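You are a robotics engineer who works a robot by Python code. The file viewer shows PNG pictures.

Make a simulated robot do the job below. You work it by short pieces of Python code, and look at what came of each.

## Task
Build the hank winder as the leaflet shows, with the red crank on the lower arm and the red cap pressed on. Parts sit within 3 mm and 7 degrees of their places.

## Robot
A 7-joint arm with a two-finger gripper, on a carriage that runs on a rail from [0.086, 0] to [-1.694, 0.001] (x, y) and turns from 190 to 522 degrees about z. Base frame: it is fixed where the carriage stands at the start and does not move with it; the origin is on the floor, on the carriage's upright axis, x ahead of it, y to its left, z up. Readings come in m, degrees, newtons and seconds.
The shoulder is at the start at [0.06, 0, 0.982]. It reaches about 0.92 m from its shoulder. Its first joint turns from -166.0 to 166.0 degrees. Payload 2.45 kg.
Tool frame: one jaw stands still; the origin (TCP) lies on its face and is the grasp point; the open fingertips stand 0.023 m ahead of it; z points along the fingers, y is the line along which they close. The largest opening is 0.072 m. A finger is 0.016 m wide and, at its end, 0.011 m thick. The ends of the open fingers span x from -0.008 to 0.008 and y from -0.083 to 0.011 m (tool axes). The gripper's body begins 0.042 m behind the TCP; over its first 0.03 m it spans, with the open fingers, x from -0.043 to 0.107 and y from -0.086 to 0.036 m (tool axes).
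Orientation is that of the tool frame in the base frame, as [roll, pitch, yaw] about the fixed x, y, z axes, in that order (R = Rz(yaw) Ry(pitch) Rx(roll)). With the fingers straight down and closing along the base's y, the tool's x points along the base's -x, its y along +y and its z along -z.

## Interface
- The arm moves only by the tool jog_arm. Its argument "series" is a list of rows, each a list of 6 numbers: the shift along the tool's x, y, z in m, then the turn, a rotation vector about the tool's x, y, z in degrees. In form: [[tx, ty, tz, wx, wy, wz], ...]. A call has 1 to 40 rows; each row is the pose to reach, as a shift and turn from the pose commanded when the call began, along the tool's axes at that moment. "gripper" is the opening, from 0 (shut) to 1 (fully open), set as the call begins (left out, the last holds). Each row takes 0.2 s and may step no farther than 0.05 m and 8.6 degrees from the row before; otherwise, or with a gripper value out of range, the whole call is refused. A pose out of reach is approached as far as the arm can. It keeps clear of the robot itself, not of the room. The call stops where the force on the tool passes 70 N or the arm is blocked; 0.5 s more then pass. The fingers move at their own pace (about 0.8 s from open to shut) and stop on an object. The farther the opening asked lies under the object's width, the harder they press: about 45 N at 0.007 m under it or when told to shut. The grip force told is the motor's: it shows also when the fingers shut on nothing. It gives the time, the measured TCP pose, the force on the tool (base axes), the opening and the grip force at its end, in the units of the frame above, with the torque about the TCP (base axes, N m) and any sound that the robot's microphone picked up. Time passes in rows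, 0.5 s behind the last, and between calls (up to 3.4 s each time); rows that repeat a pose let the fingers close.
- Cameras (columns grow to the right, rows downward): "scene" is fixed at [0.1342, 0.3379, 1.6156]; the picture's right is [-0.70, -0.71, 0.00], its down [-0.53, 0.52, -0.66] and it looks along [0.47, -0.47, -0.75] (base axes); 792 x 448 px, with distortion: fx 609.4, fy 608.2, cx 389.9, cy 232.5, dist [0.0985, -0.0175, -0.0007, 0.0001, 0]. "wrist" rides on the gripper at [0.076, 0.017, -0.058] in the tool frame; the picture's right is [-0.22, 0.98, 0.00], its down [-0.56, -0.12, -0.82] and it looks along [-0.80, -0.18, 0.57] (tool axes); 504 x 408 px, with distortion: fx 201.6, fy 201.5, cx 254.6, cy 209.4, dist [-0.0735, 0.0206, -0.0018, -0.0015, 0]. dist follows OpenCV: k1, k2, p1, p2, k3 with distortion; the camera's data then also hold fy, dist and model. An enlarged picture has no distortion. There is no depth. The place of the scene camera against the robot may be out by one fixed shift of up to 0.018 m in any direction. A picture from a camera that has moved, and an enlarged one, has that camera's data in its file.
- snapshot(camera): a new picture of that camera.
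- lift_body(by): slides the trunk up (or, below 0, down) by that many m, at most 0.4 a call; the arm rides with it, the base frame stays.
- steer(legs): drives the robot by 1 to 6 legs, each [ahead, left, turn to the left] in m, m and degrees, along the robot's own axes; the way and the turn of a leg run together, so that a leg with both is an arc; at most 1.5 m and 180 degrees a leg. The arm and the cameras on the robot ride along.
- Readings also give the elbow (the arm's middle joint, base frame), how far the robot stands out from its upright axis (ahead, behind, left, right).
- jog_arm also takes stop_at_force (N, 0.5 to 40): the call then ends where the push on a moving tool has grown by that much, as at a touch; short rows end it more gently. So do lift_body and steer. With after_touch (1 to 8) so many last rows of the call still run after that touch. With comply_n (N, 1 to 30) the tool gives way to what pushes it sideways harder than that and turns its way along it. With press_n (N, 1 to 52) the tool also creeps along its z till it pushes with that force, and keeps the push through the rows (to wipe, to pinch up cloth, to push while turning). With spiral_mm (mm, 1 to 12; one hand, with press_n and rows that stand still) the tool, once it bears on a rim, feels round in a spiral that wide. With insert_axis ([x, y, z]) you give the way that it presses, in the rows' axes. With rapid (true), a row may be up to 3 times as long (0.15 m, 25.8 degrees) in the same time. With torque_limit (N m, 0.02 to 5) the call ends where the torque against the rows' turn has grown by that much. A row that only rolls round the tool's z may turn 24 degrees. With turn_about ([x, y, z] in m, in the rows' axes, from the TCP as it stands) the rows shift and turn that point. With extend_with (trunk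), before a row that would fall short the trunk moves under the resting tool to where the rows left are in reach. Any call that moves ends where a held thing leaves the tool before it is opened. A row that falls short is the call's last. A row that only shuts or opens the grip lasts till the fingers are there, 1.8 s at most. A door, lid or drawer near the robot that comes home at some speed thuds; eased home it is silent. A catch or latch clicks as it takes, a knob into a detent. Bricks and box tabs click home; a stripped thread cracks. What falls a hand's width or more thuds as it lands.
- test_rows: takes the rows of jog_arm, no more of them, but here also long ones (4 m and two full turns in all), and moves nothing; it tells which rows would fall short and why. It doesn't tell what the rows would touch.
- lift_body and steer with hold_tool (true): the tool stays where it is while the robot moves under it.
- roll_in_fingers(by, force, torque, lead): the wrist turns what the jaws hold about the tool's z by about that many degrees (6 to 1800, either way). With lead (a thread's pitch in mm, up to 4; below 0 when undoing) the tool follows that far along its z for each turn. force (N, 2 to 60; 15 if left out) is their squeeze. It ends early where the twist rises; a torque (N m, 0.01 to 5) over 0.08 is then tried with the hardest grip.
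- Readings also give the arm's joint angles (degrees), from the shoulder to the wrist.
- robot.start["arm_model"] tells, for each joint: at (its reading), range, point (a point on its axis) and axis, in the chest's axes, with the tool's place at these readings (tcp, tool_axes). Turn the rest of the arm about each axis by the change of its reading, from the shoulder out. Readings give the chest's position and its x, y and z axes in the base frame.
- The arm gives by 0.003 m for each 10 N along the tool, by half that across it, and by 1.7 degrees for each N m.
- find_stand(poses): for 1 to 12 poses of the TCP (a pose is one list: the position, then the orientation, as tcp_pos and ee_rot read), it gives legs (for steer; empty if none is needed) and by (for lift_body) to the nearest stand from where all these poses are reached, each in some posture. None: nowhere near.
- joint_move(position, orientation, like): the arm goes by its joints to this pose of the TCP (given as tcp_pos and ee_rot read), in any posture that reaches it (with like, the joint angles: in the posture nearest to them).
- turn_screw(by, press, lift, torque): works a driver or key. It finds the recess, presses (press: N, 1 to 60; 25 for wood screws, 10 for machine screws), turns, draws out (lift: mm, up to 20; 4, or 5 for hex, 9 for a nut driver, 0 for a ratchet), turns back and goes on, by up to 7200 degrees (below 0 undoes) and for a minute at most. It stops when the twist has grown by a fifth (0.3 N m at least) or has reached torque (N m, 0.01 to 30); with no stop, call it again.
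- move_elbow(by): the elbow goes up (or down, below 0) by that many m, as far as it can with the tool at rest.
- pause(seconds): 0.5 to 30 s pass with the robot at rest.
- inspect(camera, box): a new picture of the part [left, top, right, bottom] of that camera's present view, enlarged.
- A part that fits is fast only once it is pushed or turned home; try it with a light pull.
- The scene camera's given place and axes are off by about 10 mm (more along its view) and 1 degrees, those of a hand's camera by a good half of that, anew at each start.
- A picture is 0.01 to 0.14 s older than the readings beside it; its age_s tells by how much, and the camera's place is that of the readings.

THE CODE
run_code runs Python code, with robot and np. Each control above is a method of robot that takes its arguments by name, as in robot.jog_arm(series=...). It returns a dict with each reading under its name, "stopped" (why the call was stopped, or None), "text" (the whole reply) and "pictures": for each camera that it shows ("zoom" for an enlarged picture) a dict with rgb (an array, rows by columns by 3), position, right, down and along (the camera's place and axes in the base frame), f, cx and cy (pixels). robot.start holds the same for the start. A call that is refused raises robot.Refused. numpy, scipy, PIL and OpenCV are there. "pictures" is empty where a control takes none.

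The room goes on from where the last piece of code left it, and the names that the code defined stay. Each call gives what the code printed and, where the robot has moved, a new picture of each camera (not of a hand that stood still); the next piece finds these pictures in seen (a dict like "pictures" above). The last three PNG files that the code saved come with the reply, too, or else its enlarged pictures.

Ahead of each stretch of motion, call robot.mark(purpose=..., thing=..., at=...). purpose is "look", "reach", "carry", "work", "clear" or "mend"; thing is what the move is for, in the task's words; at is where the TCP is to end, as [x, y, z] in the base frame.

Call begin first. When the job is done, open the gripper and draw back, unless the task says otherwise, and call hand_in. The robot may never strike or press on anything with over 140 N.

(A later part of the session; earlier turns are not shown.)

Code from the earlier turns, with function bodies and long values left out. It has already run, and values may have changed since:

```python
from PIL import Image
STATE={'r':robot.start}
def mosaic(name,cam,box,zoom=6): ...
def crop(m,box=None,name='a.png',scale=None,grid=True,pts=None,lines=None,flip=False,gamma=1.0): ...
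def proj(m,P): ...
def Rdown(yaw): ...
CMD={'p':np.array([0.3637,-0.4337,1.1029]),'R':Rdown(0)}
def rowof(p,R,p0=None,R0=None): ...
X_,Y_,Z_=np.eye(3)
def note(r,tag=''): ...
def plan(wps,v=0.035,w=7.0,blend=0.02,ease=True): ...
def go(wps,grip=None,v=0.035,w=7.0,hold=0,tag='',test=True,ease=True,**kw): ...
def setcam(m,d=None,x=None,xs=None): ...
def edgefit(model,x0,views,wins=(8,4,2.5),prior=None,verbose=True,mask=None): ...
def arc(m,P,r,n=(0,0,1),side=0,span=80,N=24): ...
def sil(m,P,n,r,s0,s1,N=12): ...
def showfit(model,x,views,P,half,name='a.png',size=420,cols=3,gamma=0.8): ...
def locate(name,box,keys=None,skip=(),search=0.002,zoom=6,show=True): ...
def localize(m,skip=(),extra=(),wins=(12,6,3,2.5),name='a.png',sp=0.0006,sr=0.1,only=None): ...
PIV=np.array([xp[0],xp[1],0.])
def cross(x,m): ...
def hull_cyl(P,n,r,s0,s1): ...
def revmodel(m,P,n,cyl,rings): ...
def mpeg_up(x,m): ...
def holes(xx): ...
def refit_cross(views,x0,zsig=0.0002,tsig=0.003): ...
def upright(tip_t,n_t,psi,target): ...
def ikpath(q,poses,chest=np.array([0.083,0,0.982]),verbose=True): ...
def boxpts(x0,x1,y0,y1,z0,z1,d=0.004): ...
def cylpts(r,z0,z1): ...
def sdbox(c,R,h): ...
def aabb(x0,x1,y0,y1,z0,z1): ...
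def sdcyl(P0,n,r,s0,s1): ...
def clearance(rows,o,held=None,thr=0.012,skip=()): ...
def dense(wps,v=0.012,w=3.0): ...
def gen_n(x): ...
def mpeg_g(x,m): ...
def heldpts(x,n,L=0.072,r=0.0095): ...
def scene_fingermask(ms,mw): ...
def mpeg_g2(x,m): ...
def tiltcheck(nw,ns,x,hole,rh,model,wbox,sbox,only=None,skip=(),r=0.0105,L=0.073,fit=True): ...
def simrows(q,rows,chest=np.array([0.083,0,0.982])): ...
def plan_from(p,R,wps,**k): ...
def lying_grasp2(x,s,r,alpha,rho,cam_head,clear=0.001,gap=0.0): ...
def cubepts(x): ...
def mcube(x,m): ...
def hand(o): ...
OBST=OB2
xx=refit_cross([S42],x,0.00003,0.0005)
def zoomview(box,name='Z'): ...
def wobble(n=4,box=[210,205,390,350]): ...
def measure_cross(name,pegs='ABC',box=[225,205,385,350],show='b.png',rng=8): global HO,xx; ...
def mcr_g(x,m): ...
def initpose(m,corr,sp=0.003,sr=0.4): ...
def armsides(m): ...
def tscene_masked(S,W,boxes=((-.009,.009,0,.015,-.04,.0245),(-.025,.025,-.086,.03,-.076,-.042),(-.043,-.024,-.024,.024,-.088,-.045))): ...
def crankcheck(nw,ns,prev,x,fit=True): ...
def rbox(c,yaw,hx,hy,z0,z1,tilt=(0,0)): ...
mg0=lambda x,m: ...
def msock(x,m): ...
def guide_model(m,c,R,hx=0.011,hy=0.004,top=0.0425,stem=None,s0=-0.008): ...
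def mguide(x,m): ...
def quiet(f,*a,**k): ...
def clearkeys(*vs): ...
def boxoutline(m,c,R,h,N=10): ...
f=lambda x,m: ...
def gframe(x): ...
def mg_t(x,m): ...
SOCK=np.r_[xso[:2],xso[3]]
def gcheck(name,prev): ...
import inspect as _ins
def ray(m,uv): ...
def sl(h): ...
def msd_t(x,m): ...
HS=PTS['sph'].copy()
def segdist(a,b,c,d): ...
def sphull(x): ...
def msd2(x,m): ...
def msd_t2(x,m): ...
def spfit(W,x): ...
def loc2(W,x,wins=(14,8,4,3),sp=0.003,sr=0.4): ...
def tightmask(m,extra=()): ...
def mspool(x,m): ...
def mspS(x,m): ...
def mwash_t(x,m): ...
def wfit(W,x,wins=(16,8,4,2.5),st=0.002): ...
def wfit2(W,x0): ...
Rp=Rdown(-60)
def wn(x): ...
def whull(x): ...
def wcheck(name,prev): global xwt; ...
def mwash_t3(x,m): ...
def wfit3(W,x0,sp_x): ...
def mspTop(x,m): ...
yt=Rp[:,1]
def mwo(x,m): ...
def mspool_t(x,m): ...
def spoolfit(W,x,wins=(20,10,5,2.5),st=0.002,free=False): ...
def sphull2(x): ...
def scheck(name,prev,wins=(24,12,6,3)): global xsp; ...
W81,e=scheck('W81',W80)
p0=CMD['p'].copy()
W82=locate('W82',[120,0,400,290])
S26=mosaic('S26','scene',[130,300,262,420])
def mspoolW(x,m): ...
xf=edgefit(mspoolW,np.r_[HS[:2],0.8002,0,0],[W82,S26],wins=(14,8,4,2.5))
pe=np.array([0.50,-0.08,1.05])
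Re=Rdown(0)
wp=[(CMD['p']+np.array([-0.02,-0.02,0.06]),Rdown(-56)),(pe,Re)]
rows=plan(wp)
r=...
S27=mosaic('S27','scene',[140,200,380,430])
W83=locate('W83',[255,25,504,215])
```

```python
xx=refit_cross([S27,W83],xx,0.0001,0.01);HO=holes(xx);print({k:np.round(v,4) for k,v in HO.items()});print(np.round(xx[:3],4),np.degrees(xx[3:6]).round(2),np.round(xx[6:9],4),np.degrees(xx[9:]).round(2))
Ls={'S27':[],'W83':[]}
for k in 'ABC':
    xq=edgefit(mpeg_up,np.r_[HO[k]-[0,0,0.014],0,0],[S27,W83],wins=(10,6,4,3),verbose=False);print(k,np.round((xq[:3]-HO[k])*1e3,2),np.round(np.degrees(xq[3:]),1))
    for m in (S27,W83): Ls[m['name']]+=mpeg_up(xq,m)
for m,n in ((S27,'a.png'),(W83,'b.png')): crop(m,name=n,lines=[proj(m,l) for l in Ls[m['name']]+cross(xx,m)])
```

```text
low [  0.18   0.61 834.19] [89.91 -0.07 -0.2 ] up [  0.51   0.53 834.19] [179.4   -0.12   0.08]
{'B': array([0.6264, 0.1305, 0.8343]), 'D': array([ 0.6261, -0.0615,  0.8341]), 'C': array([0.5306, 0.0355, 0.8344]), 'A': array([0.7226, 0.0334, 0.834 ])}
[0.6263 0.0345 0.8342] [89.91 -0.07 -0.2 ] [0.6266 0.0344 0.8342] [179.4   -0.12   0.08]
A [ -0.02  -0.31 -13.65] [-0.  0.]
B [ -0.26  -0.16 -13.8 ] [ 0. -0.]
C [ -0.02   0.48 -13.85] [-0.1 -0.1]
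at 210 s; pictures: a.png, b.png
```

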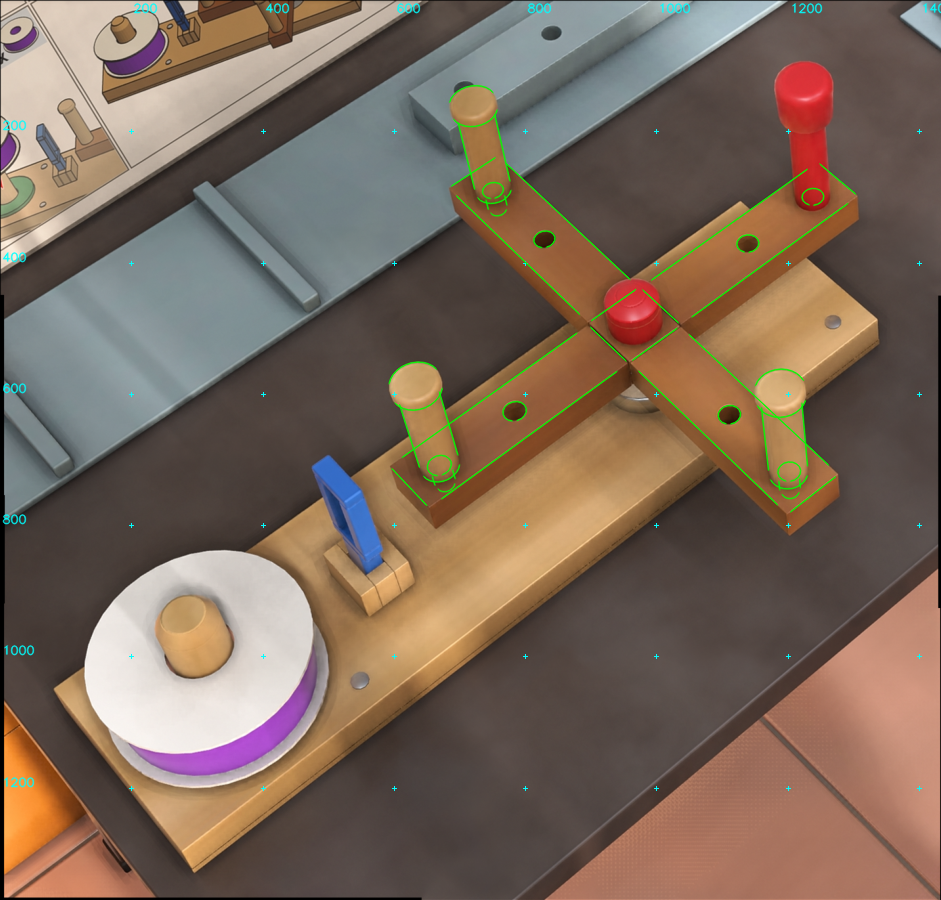

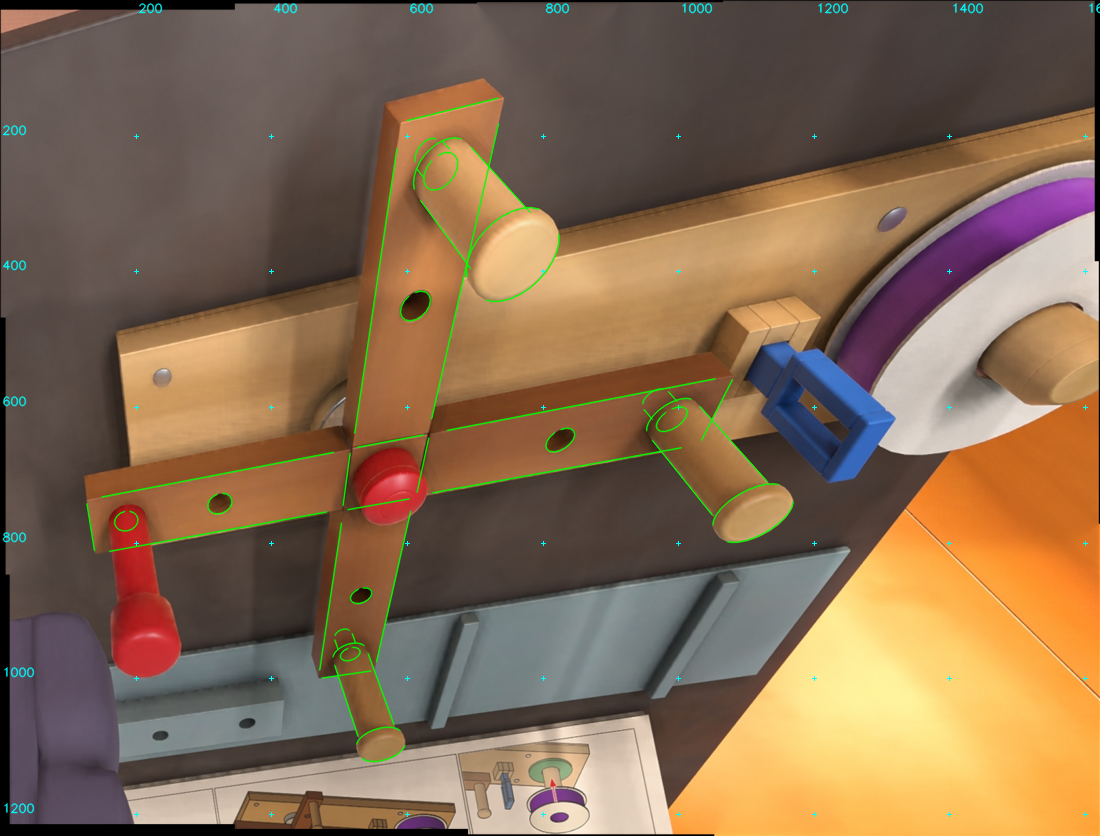

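```python
def mcrU(x,m):
    n=np.array([x[3],x[4],1.]);n/=np.linalg.norm(n)
    return revmodel(m,x[:3],n,[(0.005,0.045,x[5],14),(0.062,0.071,x[6],5)],[(0.0,x[5],-1)])
xk=edgefit(mcrU,np.r_[HO['D'],0,0,0.007,0.011],[S27,W83],wins=(8,4,3));print('crank shoulder - hole',(xk[:3]-HO['D'])*1e3,np.degrees(xk[3:5]))
showfit(mcrU,xk,[S27,W83],HO['D']+Z_*0.035,0.05,size=400,name='t1.bmp')
def mcapU(x,m):
    P=np.array([x[0],x[1],x[2]]);return sil(m,P,Z_,x[3],0.002,0.011,8)+[arc(m,P,x[3],side=1,span=75)]
xc_=edgefit(mcapU,np.r_[PIV[:2],0.8345,0.011],[S27,W83],wins=(8,4,3));print('cap underside',(xc_[:3]-np.r_[PIV[:2],0.8342])*1e3)
showfit(mcapU,xc_,[S27,W83],np.r_[PIV[:2],0.84],0.03,size=400,name='t2.bmp')
Image.fromarray(np.vstack([np.array(Image.open('t1.bmp')),np.array(Image.open('t2.bmp'))])).save('a.png')
a0=robot.start['pictures']['scene']['rgb'];a1=seen['scene']['rgb']
Image.fromarray(np.vstack([a0,a1])).save('b.png')
```

```text
x mm [625.89 -61.07 834.46   1.8   -0.26   7.5   11.65] +- [0.24 0.11 0.33 6.45 2.98 0.06 0.11] [('S27', 50, 0.1), ('W83', 50, 0.15)]
crank shoulder - hole [-0.2607  0.4089  0.384 ] [ 0.1034 -0.0148]
x mm [626.19  33.94 835.36  10.96] +- [0.12 0.06 0.21 0.06] [('S27', 40, 0.14), ('W83', 40, 0.11)]
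cap underside [0.0777 0.0228 1.1629]
at 210 s; pictures: a.png, b.png
```

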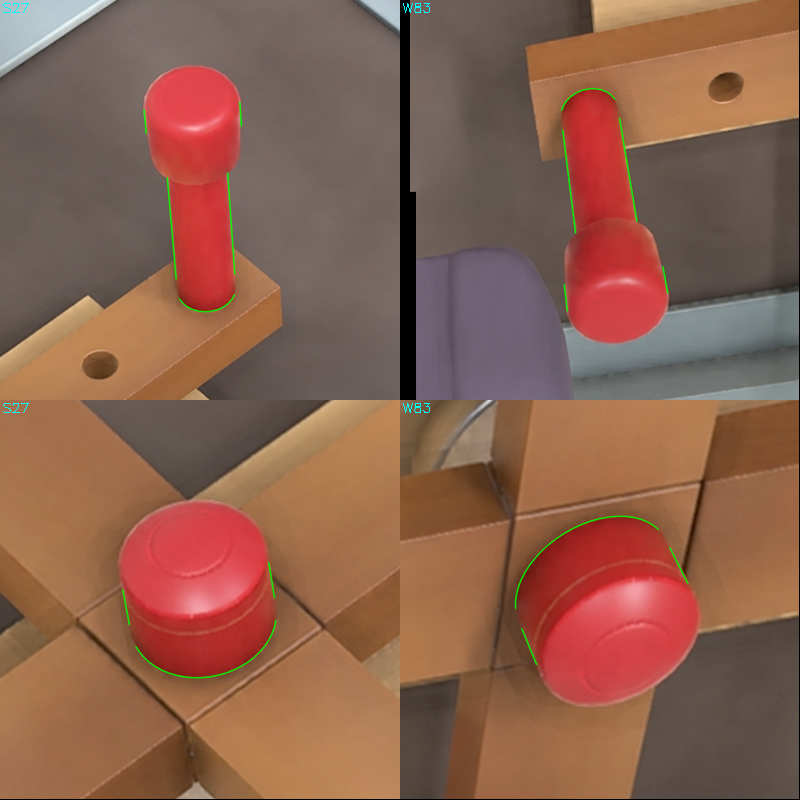

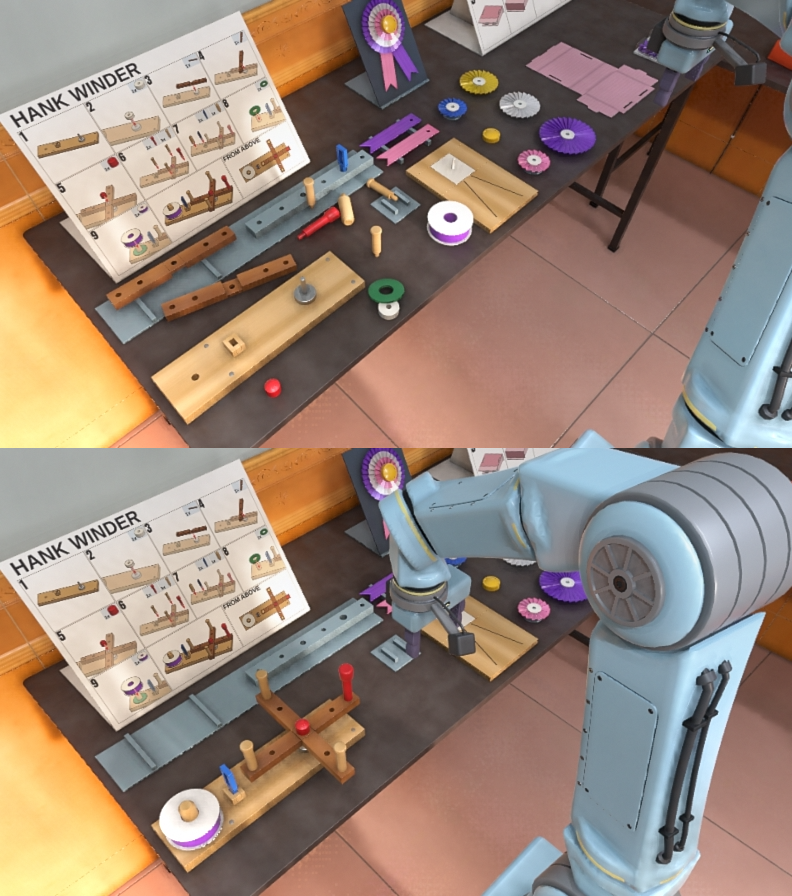

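```python
xg=edgefit(mguide,np.r_[SOCK[:2],0.8685-0.0425,0,0,0],[S27,W83],wins=(8,4,3),mask=lambda m,U:np.ones(len(U)))
print('guide frame underside - socket top',(xg[:3]-SOCK)*1e3,'deg',np.degrees(xg[3:]))
showfit(mguide,xg,[S27,W83],SOCK+Z_*0.025,0.045,size=450,name='a.png')
```

```text
x mm [626.28 169.82 826.26 -26.55 -13.86  -2.13] +- [0.13 0.11 0.13 7.89 4.91 3.75] [('S27', 72, 0.35), ('W83', 71, 1.64)]
guide frame underside - socket top [ 0.2503 -0.1984 14.1009] deg [-1.5214 -0.7942 -0.1221]
at 210 s; pictures: a.png
```

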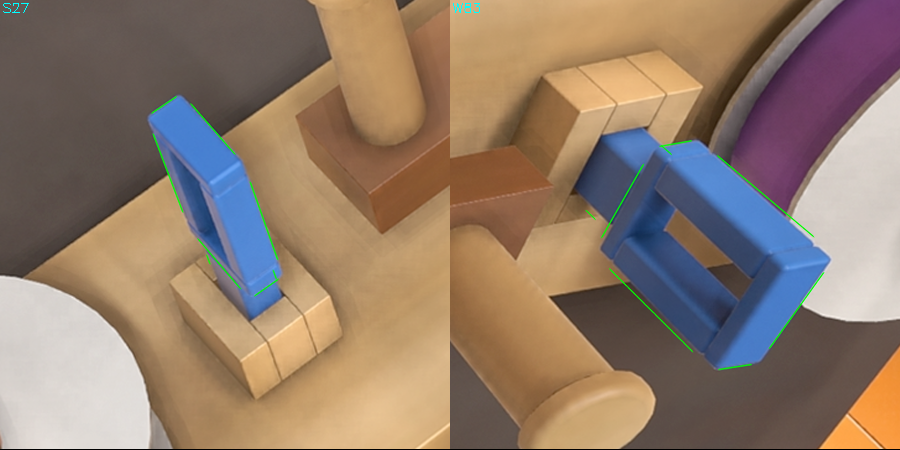

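Request:
hand_in()

```text
Handed in.
```

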